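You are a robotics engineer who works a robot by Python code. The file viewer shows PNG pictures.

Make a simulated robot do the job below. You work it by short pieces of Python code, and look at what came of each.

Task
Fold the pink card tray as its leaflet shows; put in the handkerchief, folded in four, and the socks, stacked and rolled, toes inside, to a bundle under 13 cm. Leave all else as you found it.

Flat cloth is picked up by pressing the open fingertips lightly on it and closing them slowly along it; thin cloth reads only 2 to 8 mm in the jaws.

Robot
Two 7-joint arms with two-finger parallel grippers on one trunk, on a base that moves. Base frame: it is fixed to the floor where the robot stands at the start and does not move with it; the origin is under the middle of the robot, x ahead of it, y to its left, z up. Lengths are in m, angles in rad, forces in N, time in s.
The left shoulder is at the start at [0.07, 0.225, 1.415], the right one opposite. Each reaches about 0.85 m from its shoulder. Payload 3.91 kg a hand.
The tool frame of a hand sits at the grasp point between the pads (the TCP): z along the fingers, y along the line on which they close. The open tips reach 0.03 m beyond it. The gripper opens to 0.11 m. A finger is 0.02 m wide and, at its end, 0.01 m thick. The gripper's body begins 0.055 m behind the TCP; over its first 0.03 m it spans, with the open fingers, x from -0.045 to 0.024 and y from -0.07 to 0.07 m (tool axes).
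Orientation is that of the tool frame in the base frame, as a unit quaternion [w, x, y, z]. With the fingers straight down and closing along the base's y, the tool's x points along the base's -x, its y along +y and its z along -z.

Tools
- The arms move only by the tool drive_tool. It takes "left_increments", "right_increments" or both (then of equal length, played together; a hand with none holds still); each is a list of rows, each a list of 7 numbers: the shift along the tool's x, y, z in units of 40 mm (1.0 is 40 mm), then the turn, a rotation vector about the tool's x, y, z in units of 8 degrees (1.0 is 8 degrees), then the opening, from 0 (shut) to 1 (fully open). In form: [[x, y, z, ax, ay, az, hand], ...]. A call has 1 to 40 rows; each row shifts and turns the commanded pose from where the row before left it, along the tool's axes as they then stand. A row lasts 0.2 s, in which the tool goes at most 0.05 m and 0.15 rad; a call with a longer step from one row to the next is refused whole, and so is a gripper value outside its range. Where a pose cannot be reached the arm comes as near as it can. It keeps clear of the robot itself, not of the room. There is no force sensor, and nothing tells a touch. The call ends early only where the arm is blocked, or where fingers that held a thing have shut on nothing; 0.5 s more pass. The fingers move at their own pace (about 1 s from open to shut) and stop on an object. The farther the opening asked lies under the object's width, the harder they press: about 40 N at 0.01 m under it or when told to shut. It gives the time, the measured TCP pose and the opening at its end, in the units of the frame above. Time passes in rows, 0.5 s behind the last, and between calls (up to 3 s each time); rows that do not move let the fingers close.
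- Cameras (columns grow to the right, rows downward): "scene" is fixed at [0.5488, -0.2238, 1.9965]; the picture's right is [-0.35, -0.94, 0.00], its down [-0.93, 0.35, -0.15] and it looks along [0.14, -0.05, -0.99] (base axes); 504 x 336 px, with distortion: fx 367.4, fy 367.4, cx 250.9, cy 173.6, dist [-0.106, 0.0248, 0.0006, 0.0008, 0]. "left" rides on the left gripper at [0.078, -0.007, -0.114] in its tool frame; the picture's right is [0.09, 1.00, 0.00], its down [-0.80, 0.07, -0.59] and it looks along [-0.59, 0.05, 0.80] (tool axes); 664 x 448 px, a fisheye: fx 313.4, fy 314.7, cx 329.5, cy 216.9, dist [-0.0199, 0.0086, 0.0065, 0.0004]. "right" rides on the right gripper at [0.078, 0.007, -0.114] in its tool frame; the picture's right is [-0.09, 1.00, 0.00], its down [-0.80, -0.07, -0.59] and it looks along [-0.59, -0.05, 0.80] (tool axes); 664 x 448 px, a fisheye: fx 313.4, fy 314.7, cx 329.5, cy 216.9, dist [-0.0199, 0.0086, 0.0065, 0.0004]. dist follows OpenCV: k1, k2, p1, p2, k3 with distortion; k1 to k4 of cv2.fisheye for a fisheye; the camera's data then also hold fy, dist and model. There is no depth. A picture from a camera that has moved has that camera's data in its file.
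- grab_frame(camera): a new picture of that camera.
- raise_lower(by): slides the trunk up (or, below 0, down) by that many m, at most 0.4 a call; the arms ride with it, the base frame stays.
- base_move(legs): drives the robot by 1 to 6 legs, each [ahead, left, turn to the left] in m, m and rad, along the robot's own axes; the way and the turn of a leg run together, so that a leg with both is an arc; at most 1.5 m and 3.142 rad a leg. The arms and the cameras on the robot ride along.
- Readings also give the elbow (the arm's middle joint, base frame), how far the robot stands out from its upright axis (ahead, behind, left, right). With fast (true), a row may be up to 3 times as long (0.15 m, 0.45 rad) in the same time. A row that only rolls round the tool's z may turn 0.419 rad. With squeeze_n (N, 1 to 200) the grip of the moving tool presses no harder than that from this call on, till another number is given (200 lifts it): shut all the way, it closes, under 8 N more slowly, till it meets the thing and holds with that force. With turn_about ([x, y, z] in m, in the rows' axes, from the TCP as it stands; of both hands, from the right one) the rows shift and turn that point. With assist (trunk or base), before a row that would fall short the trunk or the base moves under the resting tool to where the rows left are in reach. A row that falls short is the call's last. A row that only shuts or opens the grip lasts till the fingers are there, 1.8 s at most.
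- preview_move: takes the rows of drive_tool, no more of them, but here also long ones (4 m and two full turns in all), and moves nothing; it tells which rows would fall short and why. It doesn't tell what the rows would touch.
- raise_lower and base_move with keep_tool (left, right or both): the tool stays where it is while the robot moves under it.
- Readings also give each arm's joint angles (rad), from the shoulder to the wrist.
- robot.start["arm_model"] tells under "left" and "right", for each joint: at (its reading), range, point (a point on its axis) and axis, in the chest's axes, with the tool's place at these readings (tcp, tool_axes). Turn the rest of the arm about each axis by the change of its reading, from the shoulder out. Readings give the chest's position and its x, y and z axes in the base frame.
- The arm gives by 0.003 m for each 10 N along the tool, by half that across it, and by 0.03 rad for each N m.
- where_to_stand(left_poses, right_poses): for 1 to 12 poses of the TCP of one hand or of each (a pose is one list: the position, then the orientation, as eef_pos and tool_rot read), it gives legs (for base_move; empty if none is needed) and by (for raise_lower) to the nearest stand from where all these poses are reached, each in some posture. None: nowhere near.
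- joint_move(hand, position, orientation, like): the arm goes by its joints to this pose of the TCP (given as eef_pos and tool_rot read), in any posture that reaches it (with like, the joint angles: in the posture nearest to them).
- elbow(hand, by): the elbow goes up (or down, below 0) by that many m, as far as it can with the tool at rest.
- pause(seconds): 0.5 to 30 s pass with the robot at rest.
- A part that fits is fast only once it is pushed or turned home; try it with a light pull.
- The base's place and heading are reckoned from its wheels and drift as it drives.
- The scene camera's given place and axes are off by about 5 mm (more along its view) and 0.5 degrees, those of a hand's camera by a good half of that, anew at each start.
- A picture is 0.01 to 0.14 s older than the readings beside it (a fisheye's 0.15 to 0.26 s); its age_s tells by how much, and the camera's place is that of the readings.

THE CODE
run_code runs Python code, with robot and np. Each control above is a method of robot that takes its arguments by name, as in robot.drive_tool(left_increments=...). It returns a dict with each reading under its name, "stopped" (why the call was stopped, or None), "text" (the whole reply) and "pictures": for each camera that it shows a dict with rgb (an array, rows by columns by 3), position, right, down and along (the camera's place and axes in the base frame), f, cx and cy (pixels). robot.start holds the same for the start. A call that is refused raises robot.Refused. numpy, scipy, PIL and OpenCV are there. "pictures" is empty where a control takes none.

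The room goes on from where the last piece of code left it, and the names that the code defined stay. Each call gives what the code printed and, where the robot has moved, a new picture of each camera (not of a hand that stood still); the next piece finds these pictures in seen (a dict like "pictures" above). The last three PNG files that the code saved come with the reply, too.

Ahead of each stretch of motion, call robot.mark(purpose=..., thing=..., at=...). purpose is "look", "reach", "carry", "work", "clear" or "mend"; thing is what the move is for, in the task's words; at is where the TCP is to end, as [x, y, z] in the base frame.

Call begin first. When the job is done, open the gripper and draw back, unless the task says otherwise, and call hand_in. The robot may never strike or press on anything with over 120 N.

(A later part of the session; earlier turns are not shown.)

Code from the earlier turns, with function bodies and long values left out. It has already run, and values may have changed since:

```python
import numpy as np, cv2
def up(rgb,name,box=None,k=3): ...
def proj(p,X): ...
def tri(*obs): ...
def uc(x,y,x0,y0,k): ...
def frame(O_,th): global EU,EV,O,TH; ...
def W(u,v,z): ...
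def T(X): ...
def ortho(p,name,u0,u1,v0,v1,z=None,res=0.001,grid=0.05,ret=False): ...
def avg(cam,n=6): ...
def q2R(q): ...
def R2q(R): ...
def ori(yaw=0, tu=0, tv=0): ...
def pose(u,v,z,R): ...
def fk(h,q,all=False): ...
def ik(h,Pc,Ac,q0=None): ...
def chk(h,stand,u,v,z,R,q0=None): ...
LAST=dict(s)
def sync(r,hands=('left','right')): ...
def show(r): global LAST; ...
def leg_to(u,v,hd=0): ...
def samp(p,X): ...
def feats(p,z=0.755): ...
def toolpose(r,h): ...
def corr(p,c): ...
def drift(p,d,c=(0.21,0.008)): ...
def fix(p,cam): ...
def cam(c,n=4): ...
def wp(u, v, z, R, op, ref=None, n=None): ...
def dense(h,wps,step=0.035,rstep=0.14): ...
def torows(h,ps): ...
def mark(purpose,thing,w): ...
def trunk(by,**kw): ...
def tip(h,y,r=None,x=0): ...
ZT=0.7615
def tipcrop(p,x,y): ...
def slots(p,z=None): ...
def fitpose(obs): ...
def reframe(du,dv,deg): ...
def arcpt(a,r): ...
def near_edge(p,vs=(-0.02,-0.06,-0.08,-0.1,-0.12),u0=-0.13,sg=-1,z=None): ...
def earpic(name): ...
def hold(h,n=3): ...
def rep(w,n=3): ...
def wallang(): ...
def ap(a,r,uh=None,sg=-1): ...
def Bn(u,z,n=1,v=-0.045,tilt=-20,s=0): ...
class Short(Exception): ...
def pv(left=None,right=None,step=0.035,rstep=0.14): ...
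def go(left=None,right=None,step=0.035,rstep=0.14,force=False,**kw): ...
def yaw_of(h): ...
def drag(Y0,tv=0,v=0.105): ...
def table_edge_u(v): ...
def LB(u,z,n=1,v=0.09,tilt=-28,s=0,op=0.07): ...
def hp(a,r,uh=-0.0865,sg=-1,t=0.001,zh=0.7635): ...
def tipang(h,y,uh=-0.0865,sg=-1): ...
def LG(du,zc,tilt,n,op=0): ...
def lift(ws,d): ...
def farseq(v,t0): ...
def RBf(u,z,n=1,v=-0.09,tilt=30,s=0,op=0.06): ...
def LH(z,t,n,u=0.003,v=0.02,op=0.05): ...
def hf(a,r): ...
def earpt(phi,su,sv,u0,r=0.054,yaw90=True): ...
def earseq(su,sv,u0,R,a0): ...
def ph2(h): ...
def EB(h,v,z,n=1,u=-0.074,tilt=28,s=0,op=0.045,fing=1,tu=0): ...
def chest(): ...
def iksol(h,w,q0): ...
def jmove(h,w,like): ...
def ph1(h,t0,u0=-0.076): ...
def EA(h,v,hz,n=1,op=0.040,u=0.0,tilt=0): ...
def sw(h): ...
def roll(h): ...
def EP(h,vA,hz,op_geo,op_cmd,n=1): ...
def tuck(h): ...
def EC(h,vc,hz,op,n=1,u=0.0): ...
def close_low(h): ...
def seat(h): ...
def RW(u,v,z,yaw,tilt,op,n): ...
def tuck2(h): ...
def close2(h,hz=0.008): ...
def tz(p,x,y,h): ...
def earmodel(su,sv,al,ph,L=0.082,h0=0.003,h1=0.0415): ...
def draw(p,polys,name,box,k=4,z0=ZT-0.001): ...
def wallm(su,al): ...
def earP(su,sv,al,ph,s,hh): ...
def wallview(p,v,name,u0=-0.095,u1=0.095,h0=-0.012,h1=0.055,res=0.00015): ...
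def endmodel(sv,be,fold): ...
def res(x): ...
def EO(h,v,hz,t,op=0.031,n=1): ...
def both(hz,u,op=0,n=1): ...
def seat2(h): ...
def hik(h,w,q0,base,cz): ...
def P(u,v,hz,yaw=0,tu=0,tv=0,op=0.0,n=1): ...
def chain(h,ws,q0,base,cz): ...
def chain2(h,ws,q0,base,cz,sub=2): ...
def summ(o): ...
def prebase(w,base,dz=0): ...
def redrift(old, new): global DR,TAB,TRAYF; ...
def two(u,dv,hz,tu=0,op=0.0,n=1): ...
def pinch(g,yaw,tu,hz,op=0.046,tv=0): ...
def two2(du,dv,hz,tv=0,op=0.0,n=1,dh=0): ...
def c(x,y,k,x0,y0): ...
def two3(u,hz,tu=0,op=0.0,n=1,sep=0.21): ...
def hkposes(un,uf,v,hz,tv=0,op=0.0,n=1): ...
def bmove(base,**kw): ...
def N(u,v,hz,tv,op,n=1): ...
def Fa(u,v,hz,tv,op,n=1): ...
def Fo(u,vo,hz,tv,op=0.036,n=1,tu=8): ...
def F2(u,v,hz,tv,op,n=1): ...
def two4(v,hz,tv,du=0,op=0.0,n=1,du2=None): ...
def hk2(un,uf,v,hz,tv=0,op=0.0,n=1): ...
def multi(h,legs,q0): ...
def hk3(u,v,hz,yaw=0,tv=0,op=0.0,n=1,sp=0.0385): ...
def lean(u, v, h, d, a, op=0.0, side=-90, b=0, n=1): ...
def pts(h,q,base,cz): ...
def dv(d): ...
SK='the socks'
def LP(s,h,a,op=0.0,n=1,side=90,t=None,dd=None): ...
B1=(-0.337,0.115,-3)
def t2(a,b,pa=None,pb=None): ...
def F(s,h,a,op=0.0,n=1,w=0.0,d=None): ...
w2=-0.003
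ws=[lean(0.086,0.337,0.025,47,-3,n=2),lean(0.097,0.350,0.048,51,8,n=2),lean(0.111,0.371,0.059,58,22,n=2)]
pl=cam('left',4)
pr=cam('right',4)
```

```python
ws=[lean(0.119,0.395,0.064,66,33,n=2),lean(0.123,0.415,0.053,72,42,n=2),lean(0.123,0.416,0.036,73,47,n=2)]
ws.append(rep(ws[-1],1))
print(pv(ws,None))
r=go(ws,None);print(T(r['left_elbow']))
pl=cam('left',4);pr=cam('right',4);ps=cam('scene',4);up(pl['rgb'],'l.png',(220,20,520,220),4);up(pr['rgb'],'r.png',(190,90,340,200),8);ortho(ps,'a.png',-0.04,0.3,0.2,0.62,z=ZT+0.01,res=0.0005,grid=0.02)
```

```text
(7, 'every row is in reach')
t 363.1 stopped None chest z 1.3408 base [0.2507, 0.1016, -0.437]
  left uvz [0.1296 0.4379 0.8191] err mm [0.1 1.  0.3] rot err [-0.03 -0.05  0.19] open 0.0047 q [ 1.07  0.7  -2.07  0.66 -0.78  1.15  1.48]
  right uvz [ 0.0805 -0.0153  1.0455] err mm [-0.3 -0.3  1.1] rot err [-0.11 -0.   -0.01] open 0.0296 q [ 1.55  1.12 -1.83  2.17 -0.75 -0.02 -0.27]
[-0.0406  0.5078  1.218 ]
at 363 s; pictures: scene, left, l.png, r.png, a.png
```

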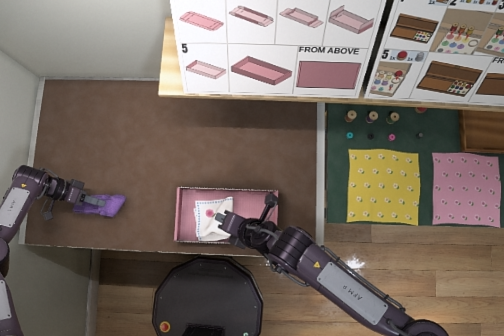

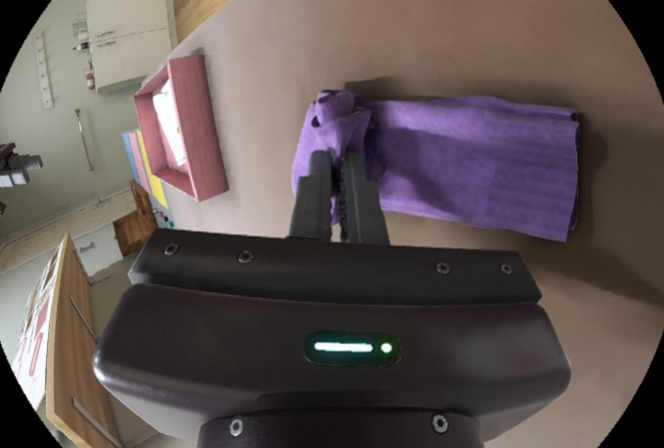

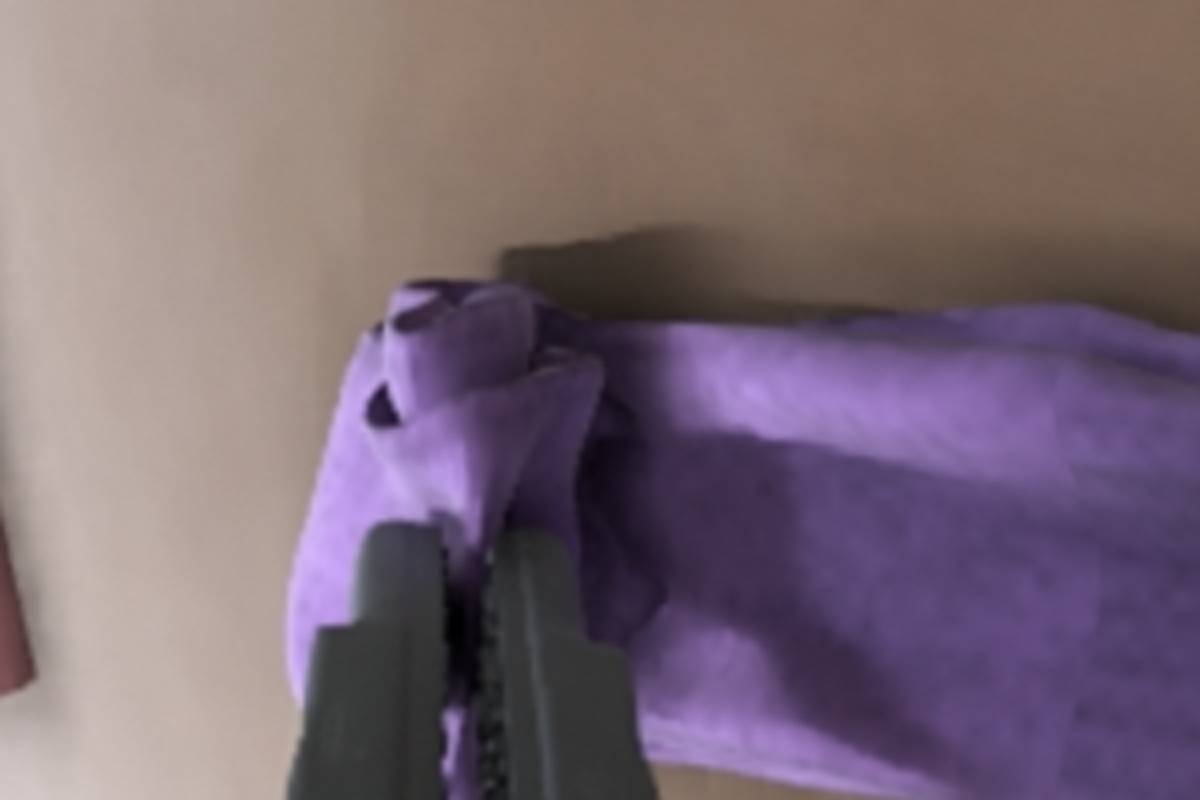

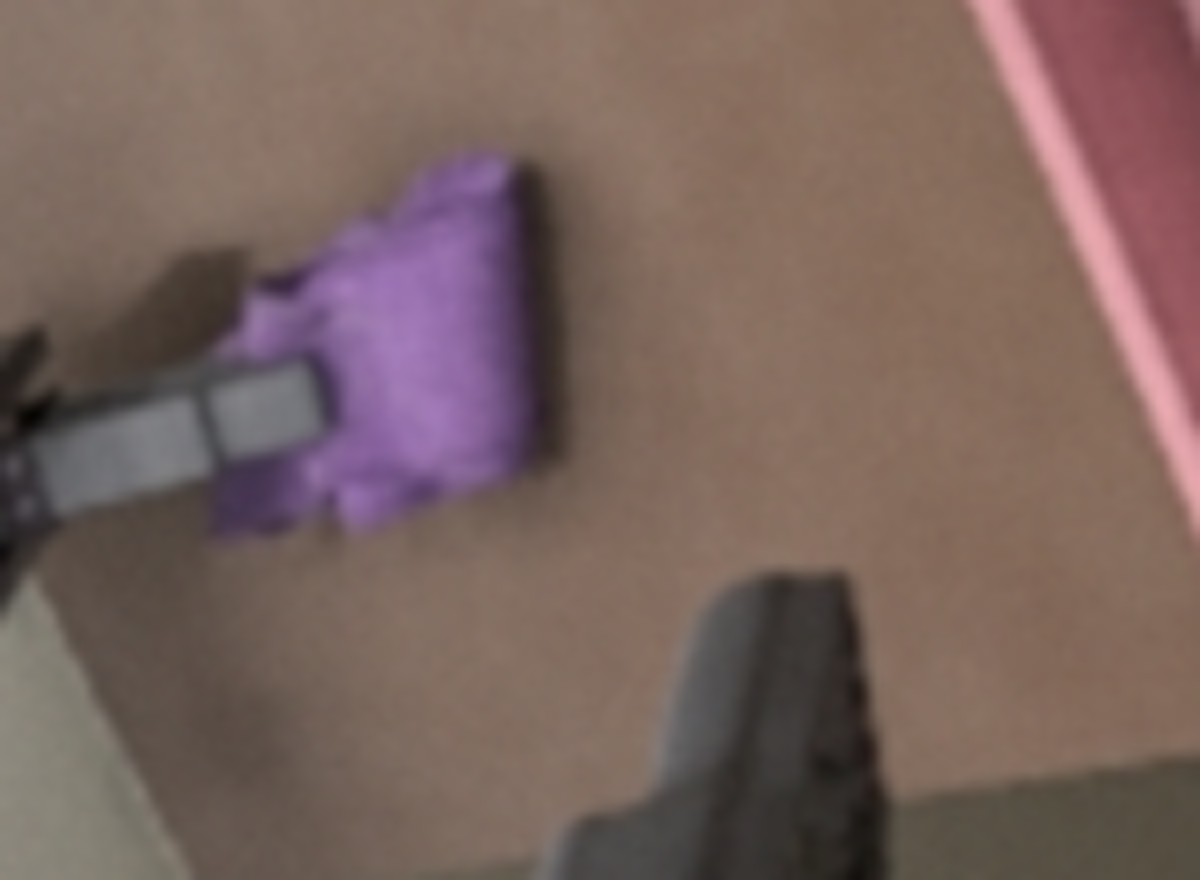

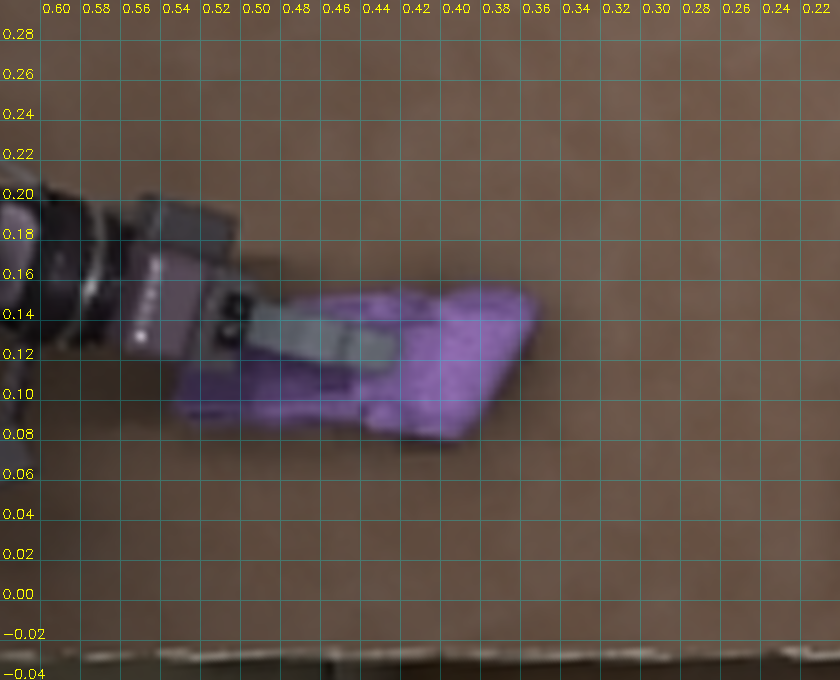

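```python
ws=[lean(0.123,0.416,0.030,73,47,n=1),lean(0.123,0.417,0.029,73,47,0.016,n=2),lean(0.124,0.422,0.033,73,46,0.022,n=2),lean(0.127,0.434,0.046,73,42,0.024,n=2),lean(0.127,0.438,0.070,72,28,0.035,n=2),lean(0.122,0.41,0.088,68,11,0.045,n=2)]
ws.append(rep(ws[-1],1))
print(pv(ws,None))
r=go(ws,None)
pl=cam('left',4);pr=cam('right',4);ps=cam('scene',4);up(pl['rgb'],'l.png',(200,0,560,240),4);up(pr['rgb'],'r.png',(190,90,340,200),8);ortho(pl,'a.png',0.04,0.22,0.32,0.58,z=ZT+0.015,res=0.0003,grid=0.02)
```

```text
(13, 'every row is in reach')
t 366.5 stopped None chest z 1.3401 base [0.2507, 0.1016, -0.437]
  left uvz [0.1237 0.416  0.8803] err mm [-0.5  0.6  0.6] rot err [ 0.09 -0.25 -0.07] open 0.045 q [ 1.37  1.02 -1.97  1.52 -0.96  0.1   1.74]
  right uvz [ 0.0805 -0.0153  1.0455] err mm [-0.3 -0.3  1.1] rot err [0. 0. 0.] open 0.0296 q [ 1.55  1.12 -1.83  2.17 -0.75 -0.02 -0.27]
at 366 s; pictures: scene, left, l.png, r.png, a.png
```

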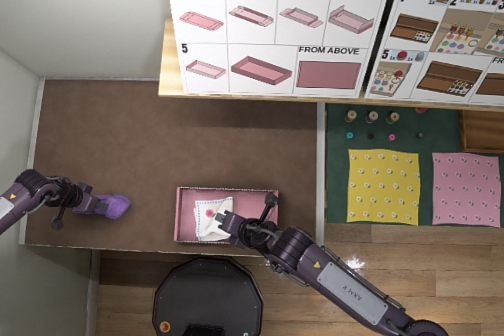

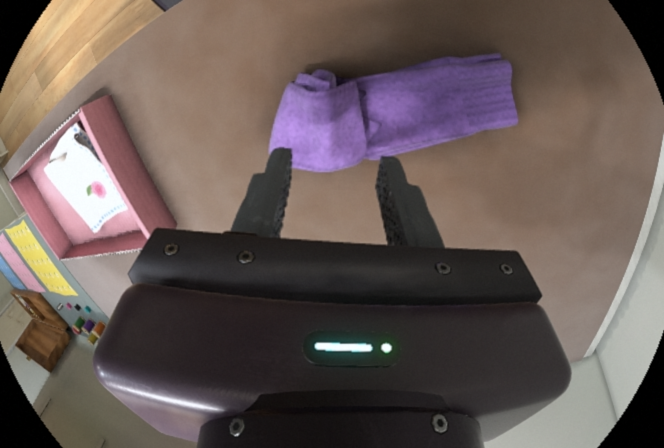

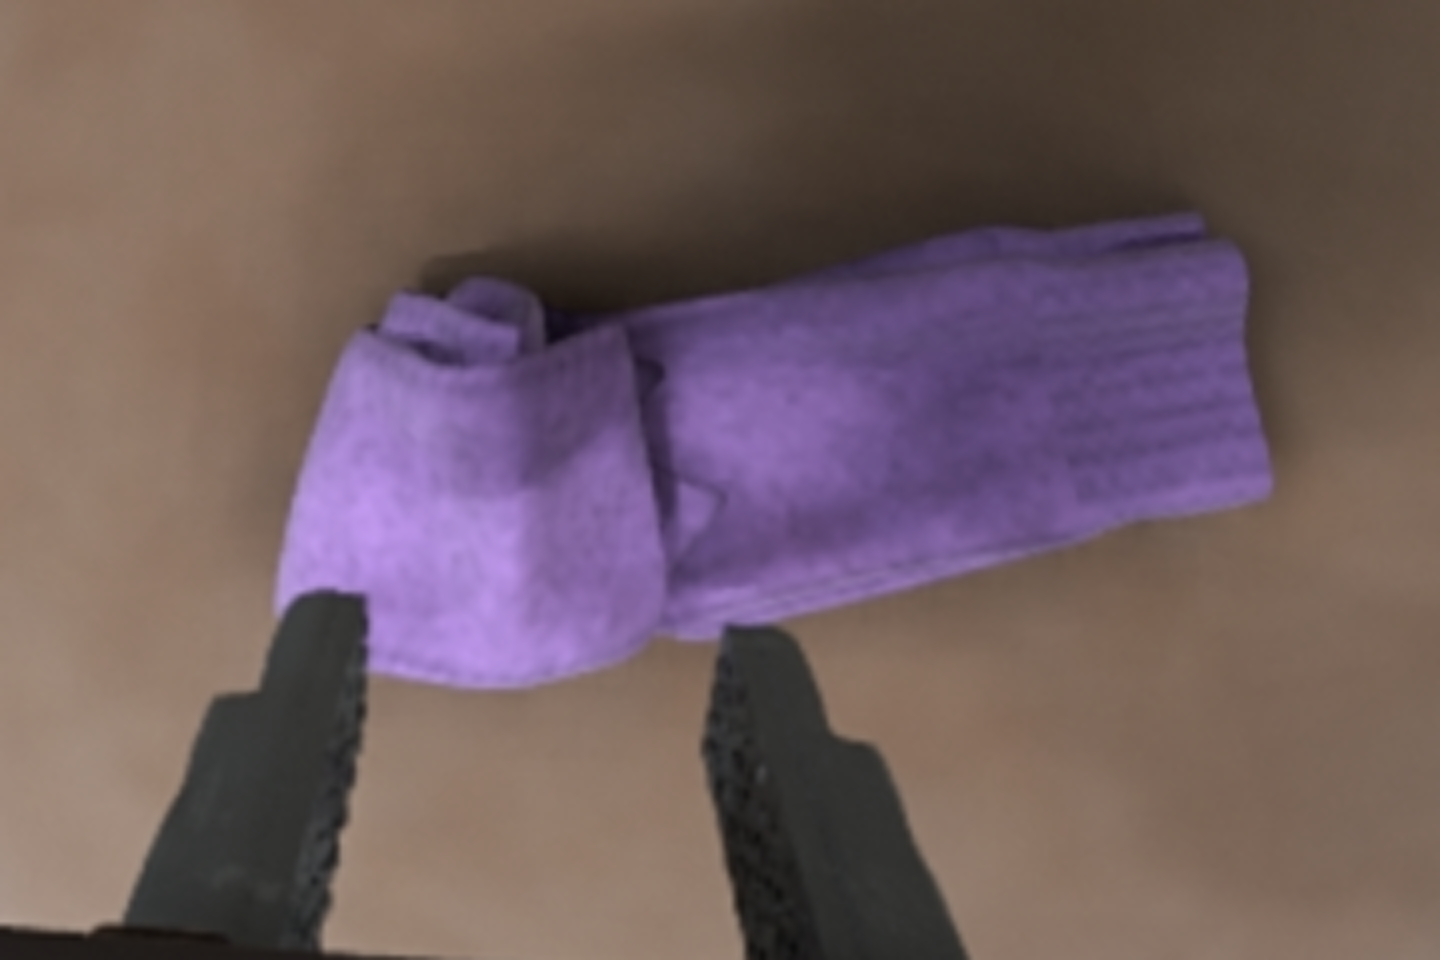

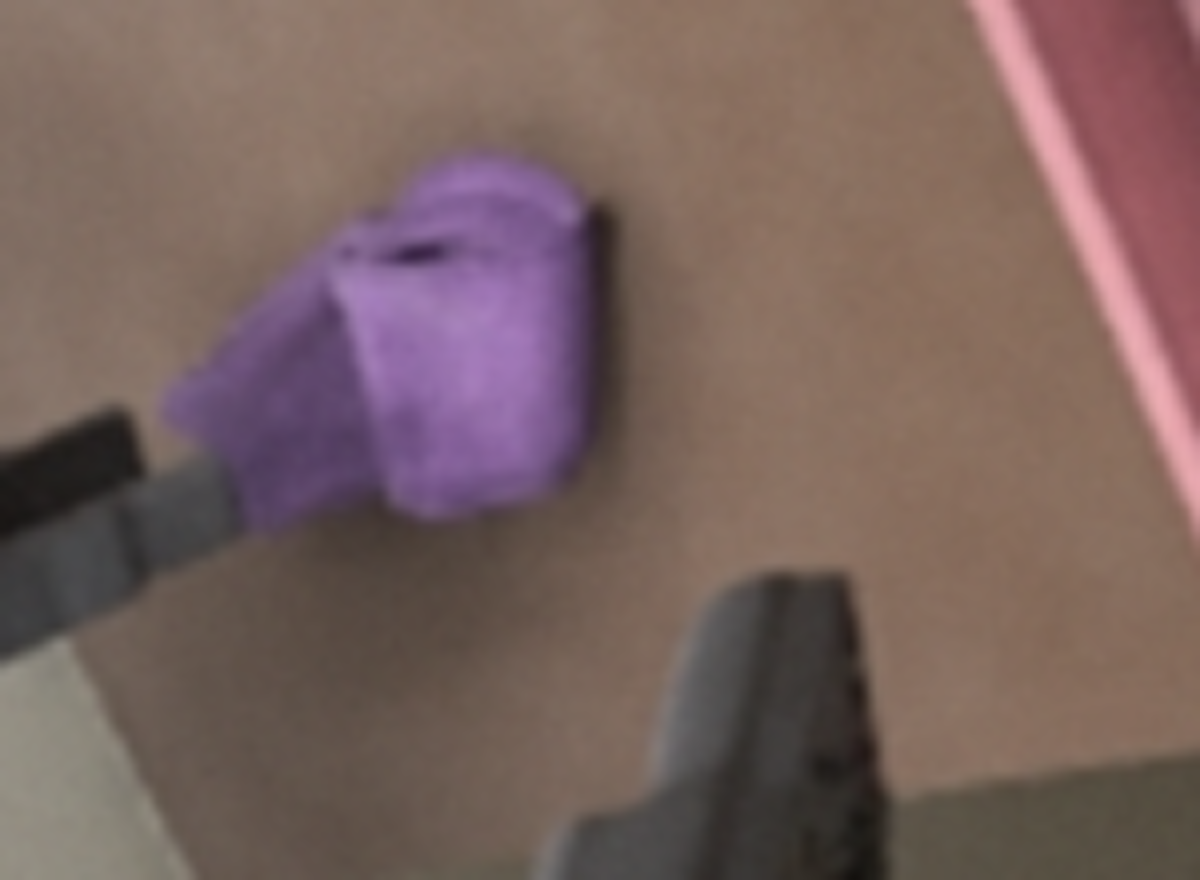

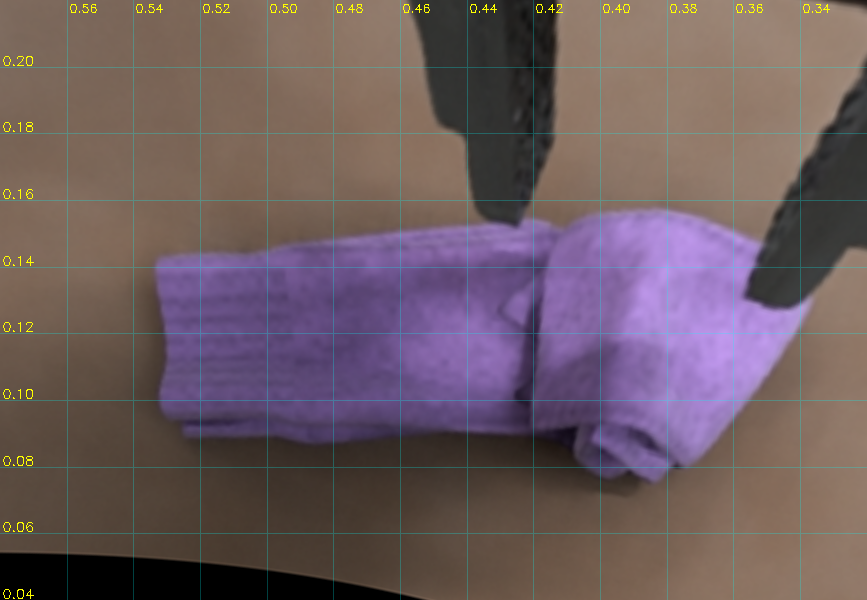

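```python
print(t2((200+278/4,605/4),(190+585/8,90+215/8),pl,pr),t2((200+360/4,332/4),(190+570/8,90+480/8),pl,pr),t2((200+622/4,325/4),(190+400/8,90+510/8),pl,pr))
N2=np.array([0.109,0.3535]);d3=57
def G(s,h,a,op=0.0,n=1): return lean(*(N2+s*dv(d3)),h,d3,a,op,n=n)
ws=[G(0.02,0.068,-2,0.04,n=2),G(0.009,0.035,-11,0.04,n=2),G(0.011,0.014,-11,0.04,n=2),G(0.011,0.0062,-11,0.04,n=2)]
ws.append(rep(ws[-1],1))
arc=[lean(0.119,0.382,0.026,60,-4),lean(0.120,0.397,0.050,72,8),lean(0.122,0.420,0.064,88,20),lean(0.123,0.446,0.062,104,32),lean(0.124,0.462,0.044,114,42)]
o=chain2('left',ws[-2:]+arc,LAST['left_joint angles'],B1,1.34,2)
for x in o: print(round(x[1]*1e3),round(x[3],2),np.round(x[0],2),np.round(pts('left',x[0],B1,1.34)[3:6],2).tolist())
mark('work',SK,arc[-1])
r=go(ws,None)
print(tip('left',1),tip('left',-1))
pl=cam('left',4);pr=cam('right',4);up(pl['rgb'],'l.png',(220,40,520,240),4);up(pr['rgb'],'r.png',(190,90,340,200),8)
```

```text
[0.1301 0.3341 0.0071 0.0011] [0.077  0.3737 0.0131 0.004 ] [0.0864 0.423  0.0288 0.0036]
0 0.53 [ 1.14  0.73 -1.92  1.45 -0.93 -0.43  1.76] [[-0.04, 0.51, 1.23], [0.11, 0.34, 1.06], [0.09, 0.33, 0.98]]
0 0.49 [ 1.03  0.76 -1.76  1.44 -0.98 -0.5   1.68] [[-0.05, 0.51, 1.22], [0.11, 0.34, 1.06], [0.09, 0.33, 0.98]]
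0 0.45 [ 1.04  0.85 -1.68  1.44 -1.02 -0.34  1.63] [[-0.07, 0.54, 1.23], [0.12, 0.39, 1.08], [0.11, 0.37, 1.01]]
0 0.43 [ 1.06  0.95 -1.63  1.4  -1.03 -0.07  1.71] [[-0.08, 0.56, 1.25], [0.13, 0.44, 1.1], [0.13, 0.43, 1.03]]
0 0.52 [ 1.    1.07 -1.55  1.35 -0.95  0.18  1.82] [[-0.11, 0.58, 1.25], [0.12, 0.51, 1.11], [0.12, 0.5, 1.03]]
0 0.72 [ 0.8   1.18 -1.42  1.31 -0.74  0.4   1.97] [[-0.15, 0.6, 1.25], [0.08, 0.57, 1.08], [0.09, 0.56, 1.01]]
0 0.94 [ 0.56  1.18 -1.27  1.21 -0.52  0.57  2.06] [[-0.17, 0.6, 1.23], [0.04, 0.6, 1.04], [0.06, 0.6, 0.97]]
t 368.5 stopped None chest z 1.3403 base [0.2507, 0.1016, -0.437]
  left uvz [0.1118 0.3577 0.7996] err mm [-0.1 -0.2  1.7] rot err [ 0.12 -0.07 -0.  ] open 0.0393 q [ 1.23  0.7  -2.07  1.51 -0.89 -0.4   1.85]
  right uvz [ 0.0802 -0.0161  1.0455] err mm [-0.6 -1.1  1.1] rot err [0. 0. 0.] open 0.0296 q [ 1.55  1.12 -1.83  2.17 -0.75 -0.02 -0.27]
[0.1254 0.3787 0.774 ] [0.1044 0.3464 0.7664]
at 369 s; pictures: scene, left, l.png, r.png
```

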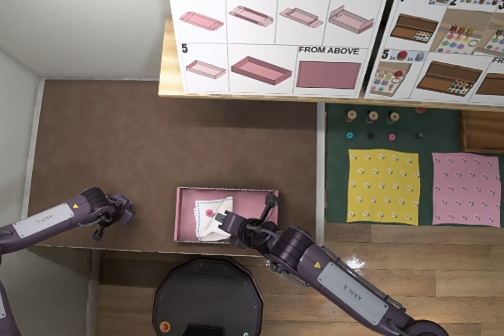

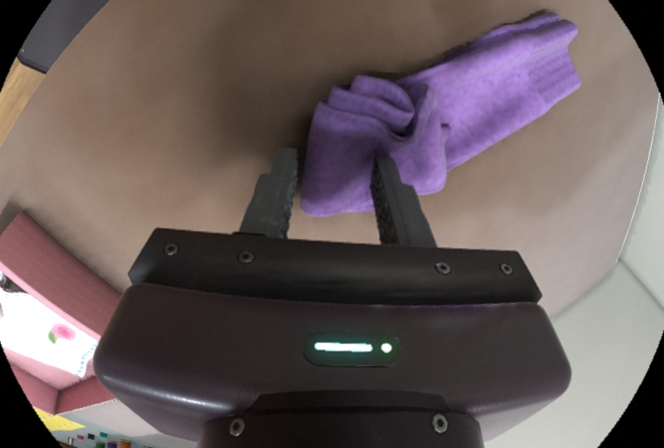

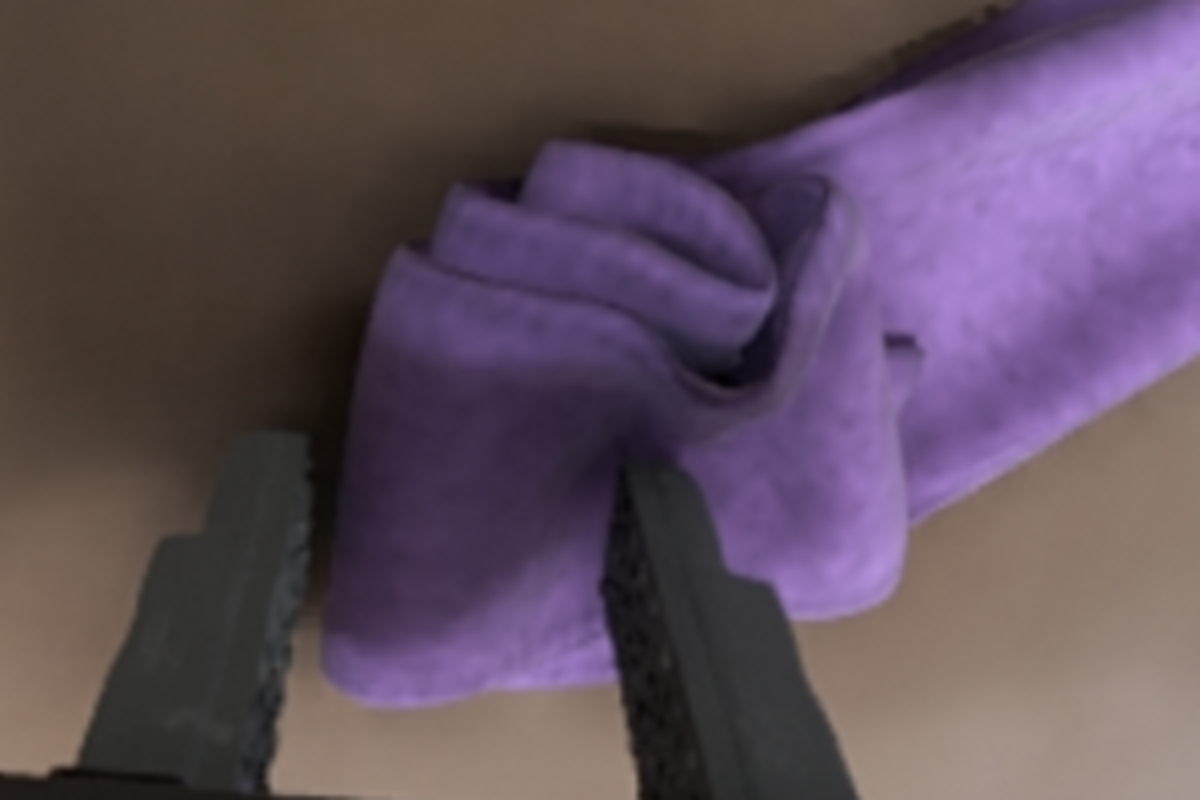

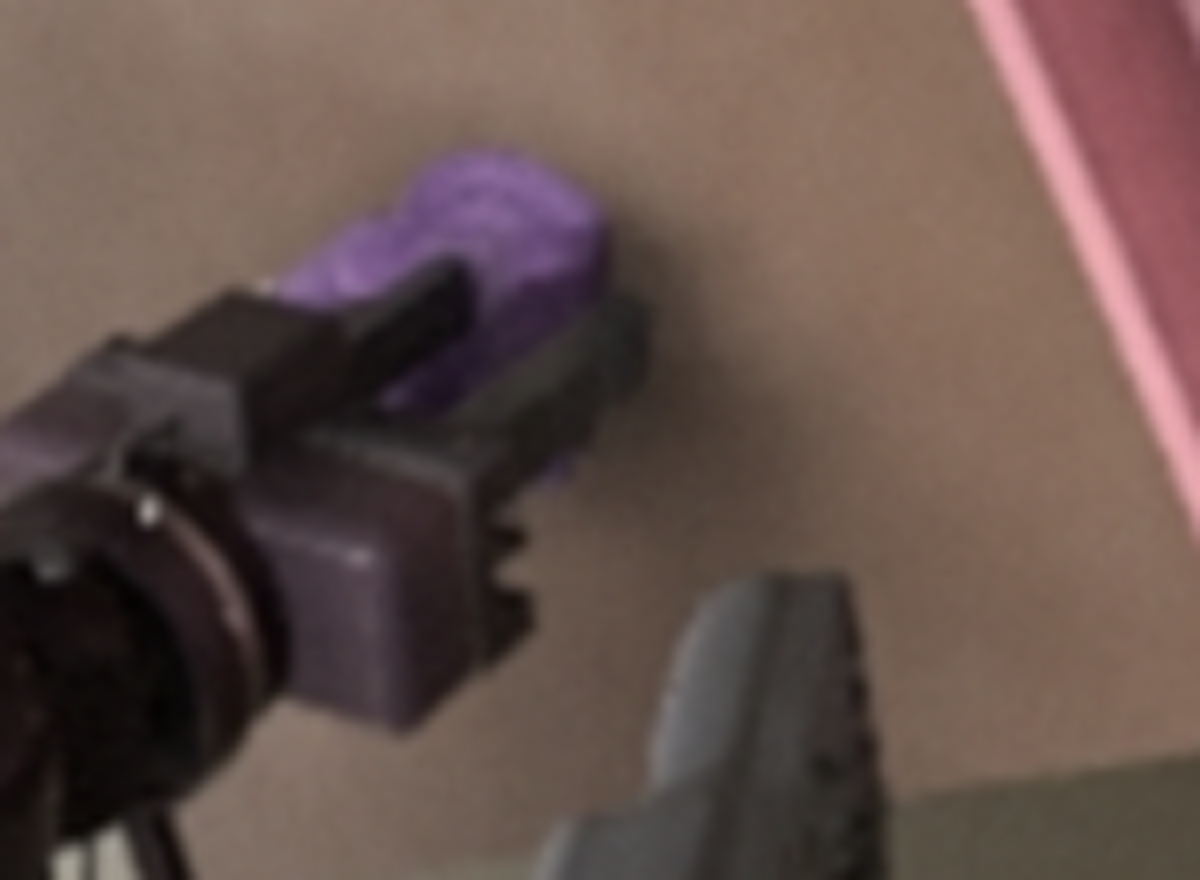

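```python
ws=[G(0.011,0.006,-11,0.035,n=1),G(0.020,0.0065,-10,0.008,n=6),G(0.021,0.0075,-10,0.0,n=1)]
ws.append(rep(ws[-1],2))
r=go(ws,None)
pl=cam('left',4);up(pl['rgb'],'l0.png',(220,40,520,240),4)
print(tip('left',0))
```

```text
t 371.1 stopped None chest z 1.3402 base [0.2507, 0.1016, -0.437]
  left uvz [0.118  0.366  0.8012] err mm [ 0.4 -0.8  1.9] rot err [ 0.2  -0.09 -0.  ] open 0.0073 q [ 1.24  0.72 -2.07  1.49 -0.88 -0.37  1.81]
  right uvz [ 0.0802 -0.0163  1.0454] err mm [-0.6 -1.3  1. ] rot err [0. 0. 0.] open 0.0296 q [ 1.55  1.12 -1.83  2.17 -0.75 -0.02 -0.27]
[0.1209 0.3704 0.7717]
at 371 s; pictures: scene, left, l0.png
```

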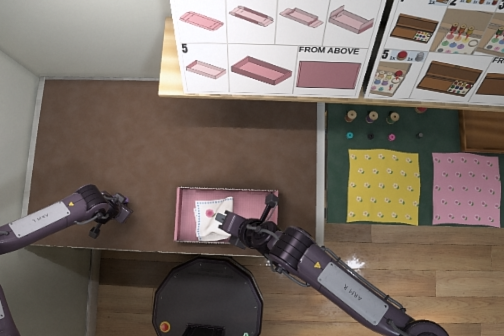

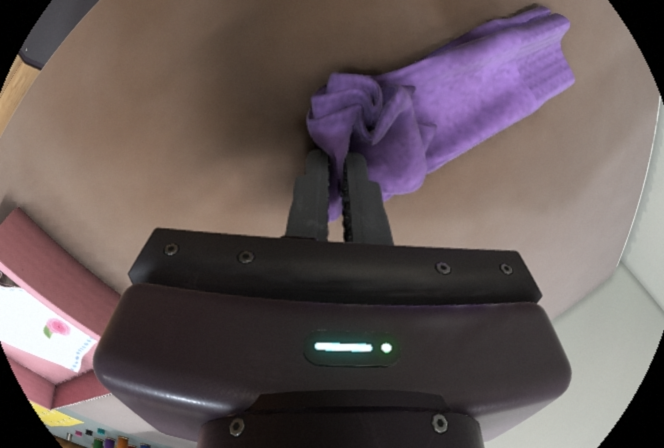

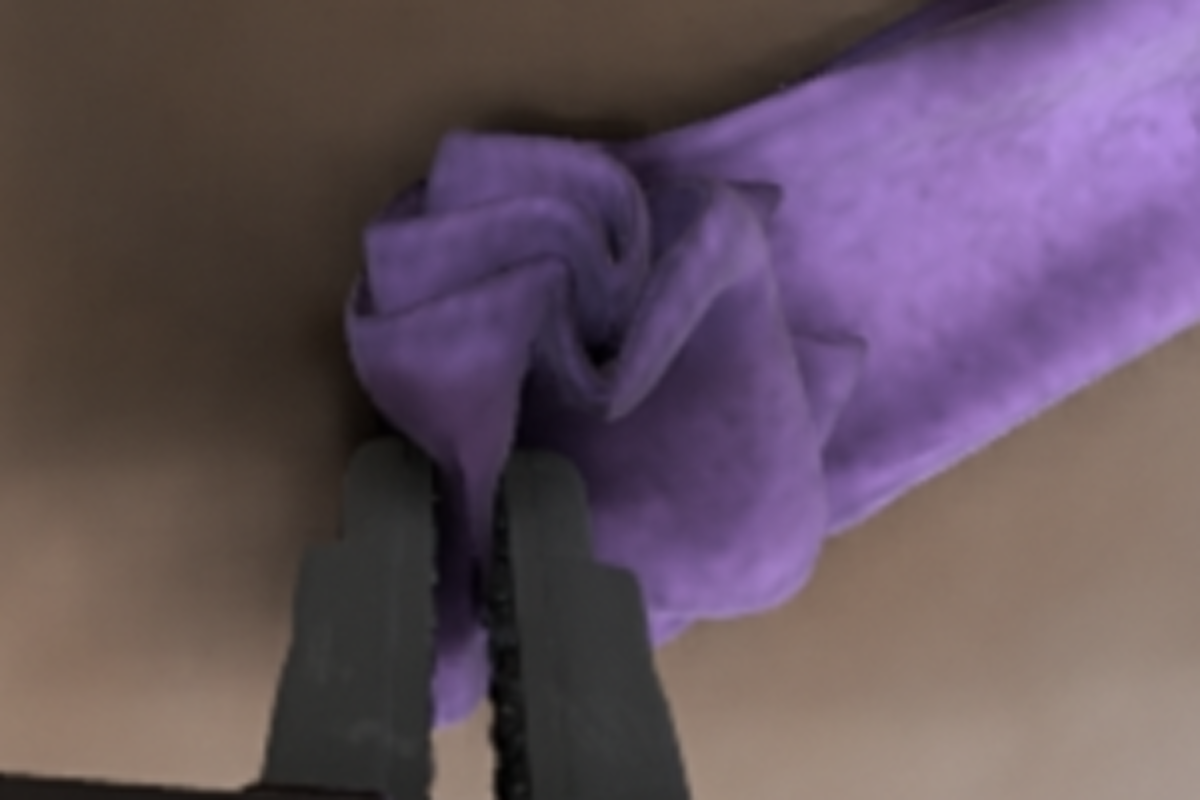

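```python
arc=[lean(0.122,0.375,0.027,60,-4,n=2),lean(0.122,0.392,0.052,71,7,n=2),lean(0.123,0.418,0.067,86,19,n=3),lean(0.124,0.446,0.066,102,31,n=3),lean(0.124,0.463,0.046,112,42,n=2)]
arc.append(rep(arc[-1],1))
print(pv(arc,None))
r=go(arc,None);print(T(r['left_elbow']))
pl=cam('left',4);pr=cam('right',4);ps=cam('scene',4);up(pl['rgb'],'l.png',(220,20,560,260),4);up(pr['rgb'],'r.png',(180,90,330,200),8);ortho(ps,'a.png',-0.04,0.3,0.3,0.72,z=ZT+0.015,res=0.0005,grid=0.02)
```

```text
(13, 'every row is in reach')
t 374.1 stopped None chest z 1.3414 base [0.2507, 0.1016, -0.437]
  left uvz [0.1167 0.4825 0.8312] err mm [0.2 0.9 0.6] rot err [ 0.32 -0.35  0.09] open 0.0068 q [ 0.85  1.22 -1.72  1.28 -0.3   0.61  2.2 ]
  right uvz [ 0.0804 -0.0149  1.0456] err mm [-0.4  0.1  1.2] rot err [-0.11 -0.   -0.01] open 0.0296 q [ 1.54  1.12 -1.83  2.16 -0.75 -0.02 -0.28]
[-0.1515  0.6072  1.259 ]
at 374 s; pictures: scene, left, l.png, r.png, a.png
```

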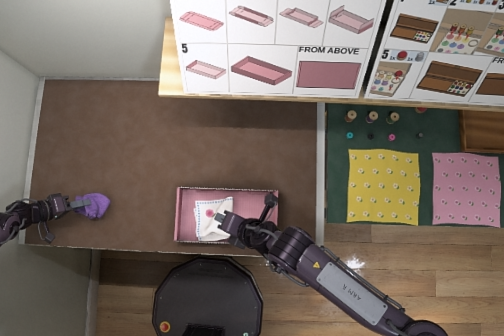

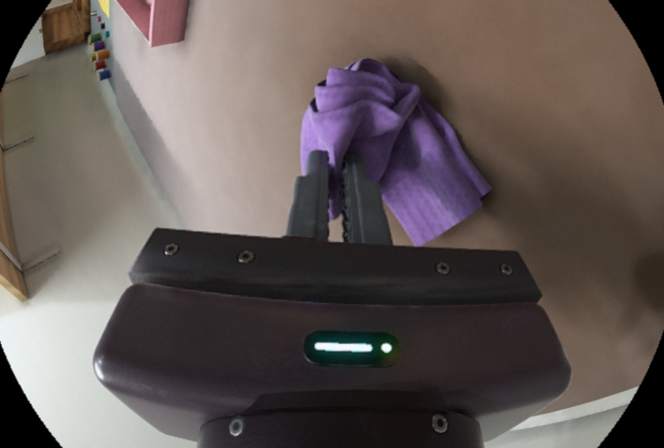

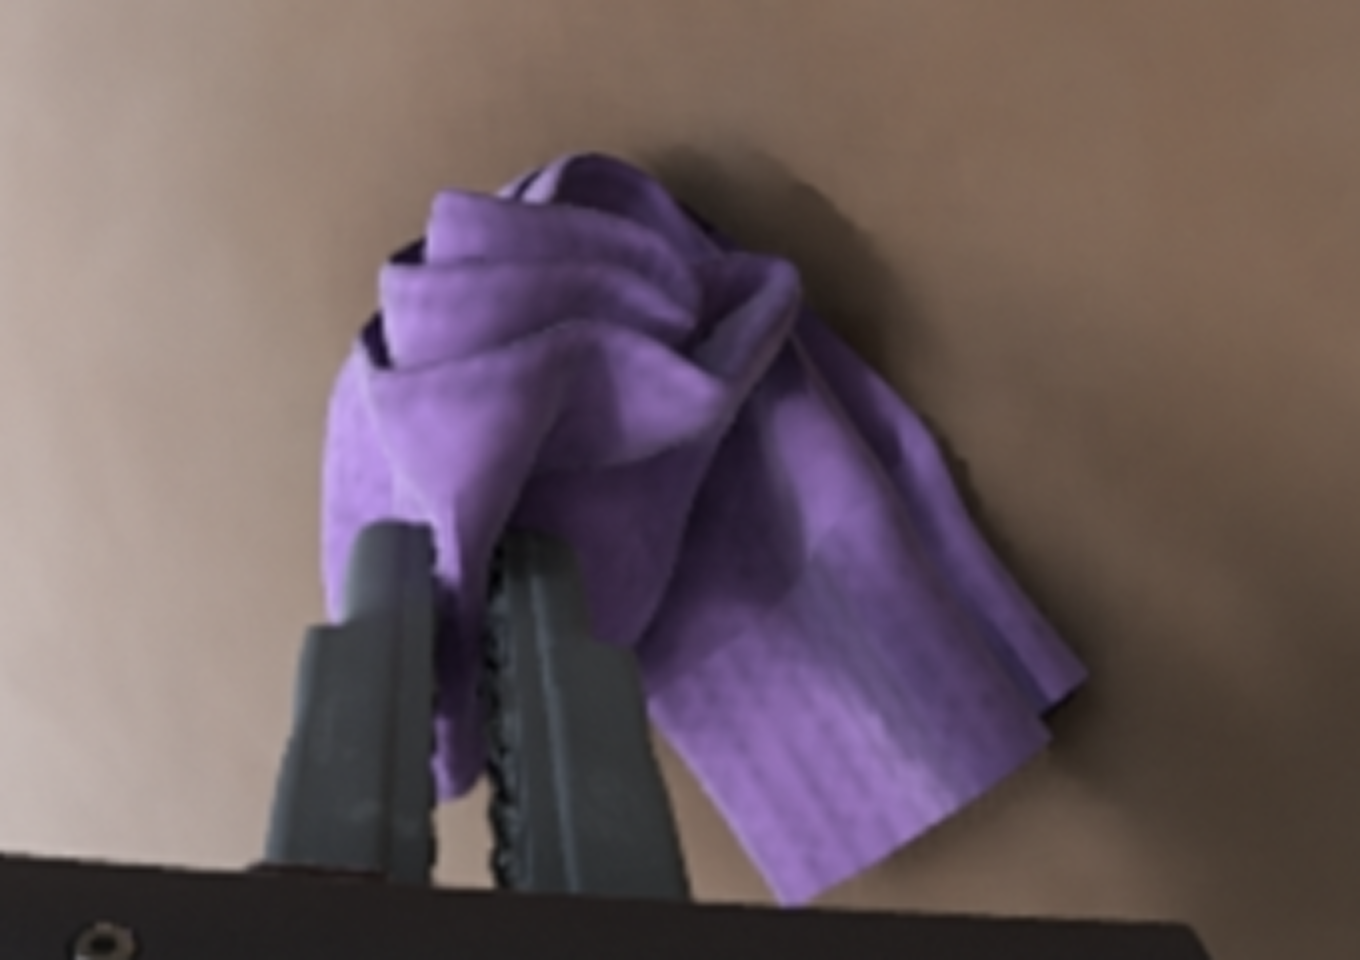

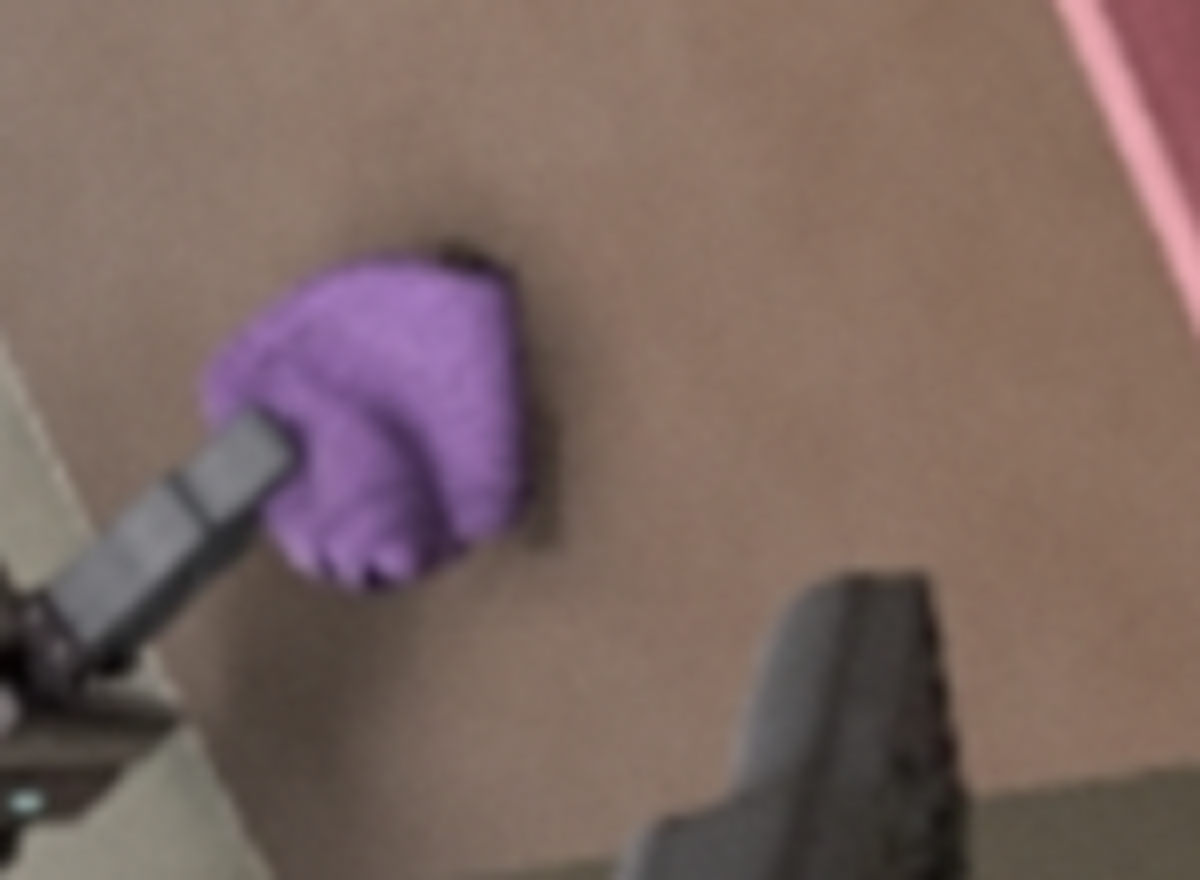

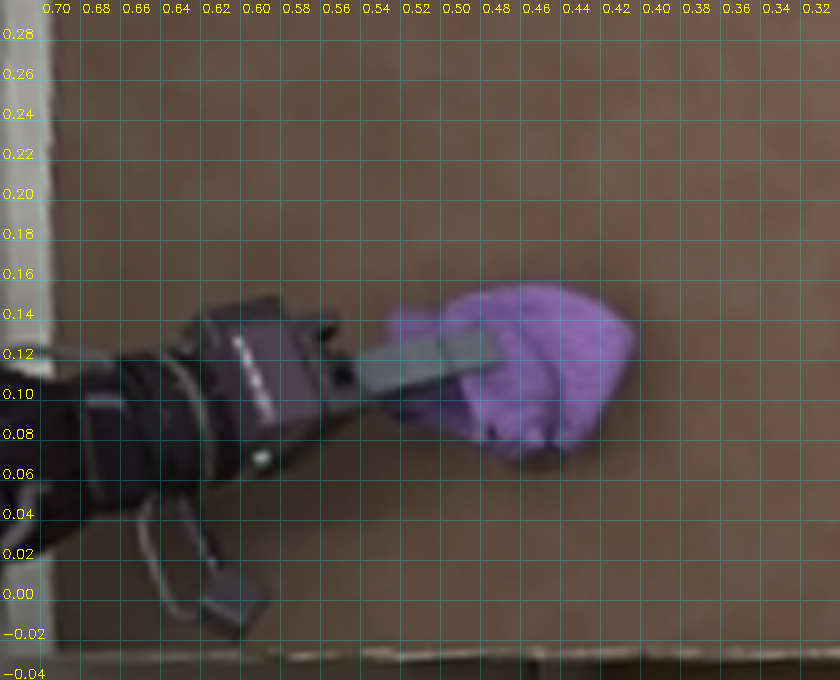

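```python
ws=[lean(0.126,0.464,0.038,112,43,n=1),lean(0.126,0.465,0.037,112,43,0.018,n=2),lean(0.124,0.469,0.042,112,42,0.024,n=2),lean(0.120,0.479,0.056,110,37,0.026,n=2),lean(0.119,0.479,0.080,100,24,0.036,n=2),lean(0.119,0.45,0.098,86,9,0.048,n=3)]
ws.append(rep(ws[-1],1))
print(pv(ws,None))
r=go(ws,None)
pl=cam('left',4);pr=cam('right',4);ps=cam('scene',4);up(pl['rgb'],'l.png',(200,0,500,220),4);up(pr['rgb'],'r.png',(180,90,330,200),8);ortho(pl,'a.png',0.04,0.22,0.34,0.58,z=ZT+0.02,res=0.0003,grid=0.02)
```

```text
(14, 'every row is in reach')
t 377.2 stopped None chest z 1.3412 base [0.2507, 0.1016, -0.437]
  left uvz [0.119  0.4546 0.8907] err mm [-0.4 -0.1  0.8] rot err [ 0.44 -0.27 -0.12] open 0.0481 q [ 1.31  1.15 -1.86  1.57 -0.98  0.03  1.95]
  right uvz [ 0.0806 -0.0157  1.0454] err mm [-0.2 -0.7  1. ] rot err [0. 0. 0.] open 0.0296 q [ 1.54  1.12 -1.83  2.16 -0.75 -0.02 -0.28]
at 377 s; pictures: scene, left, l.png, r.png, a.png
```

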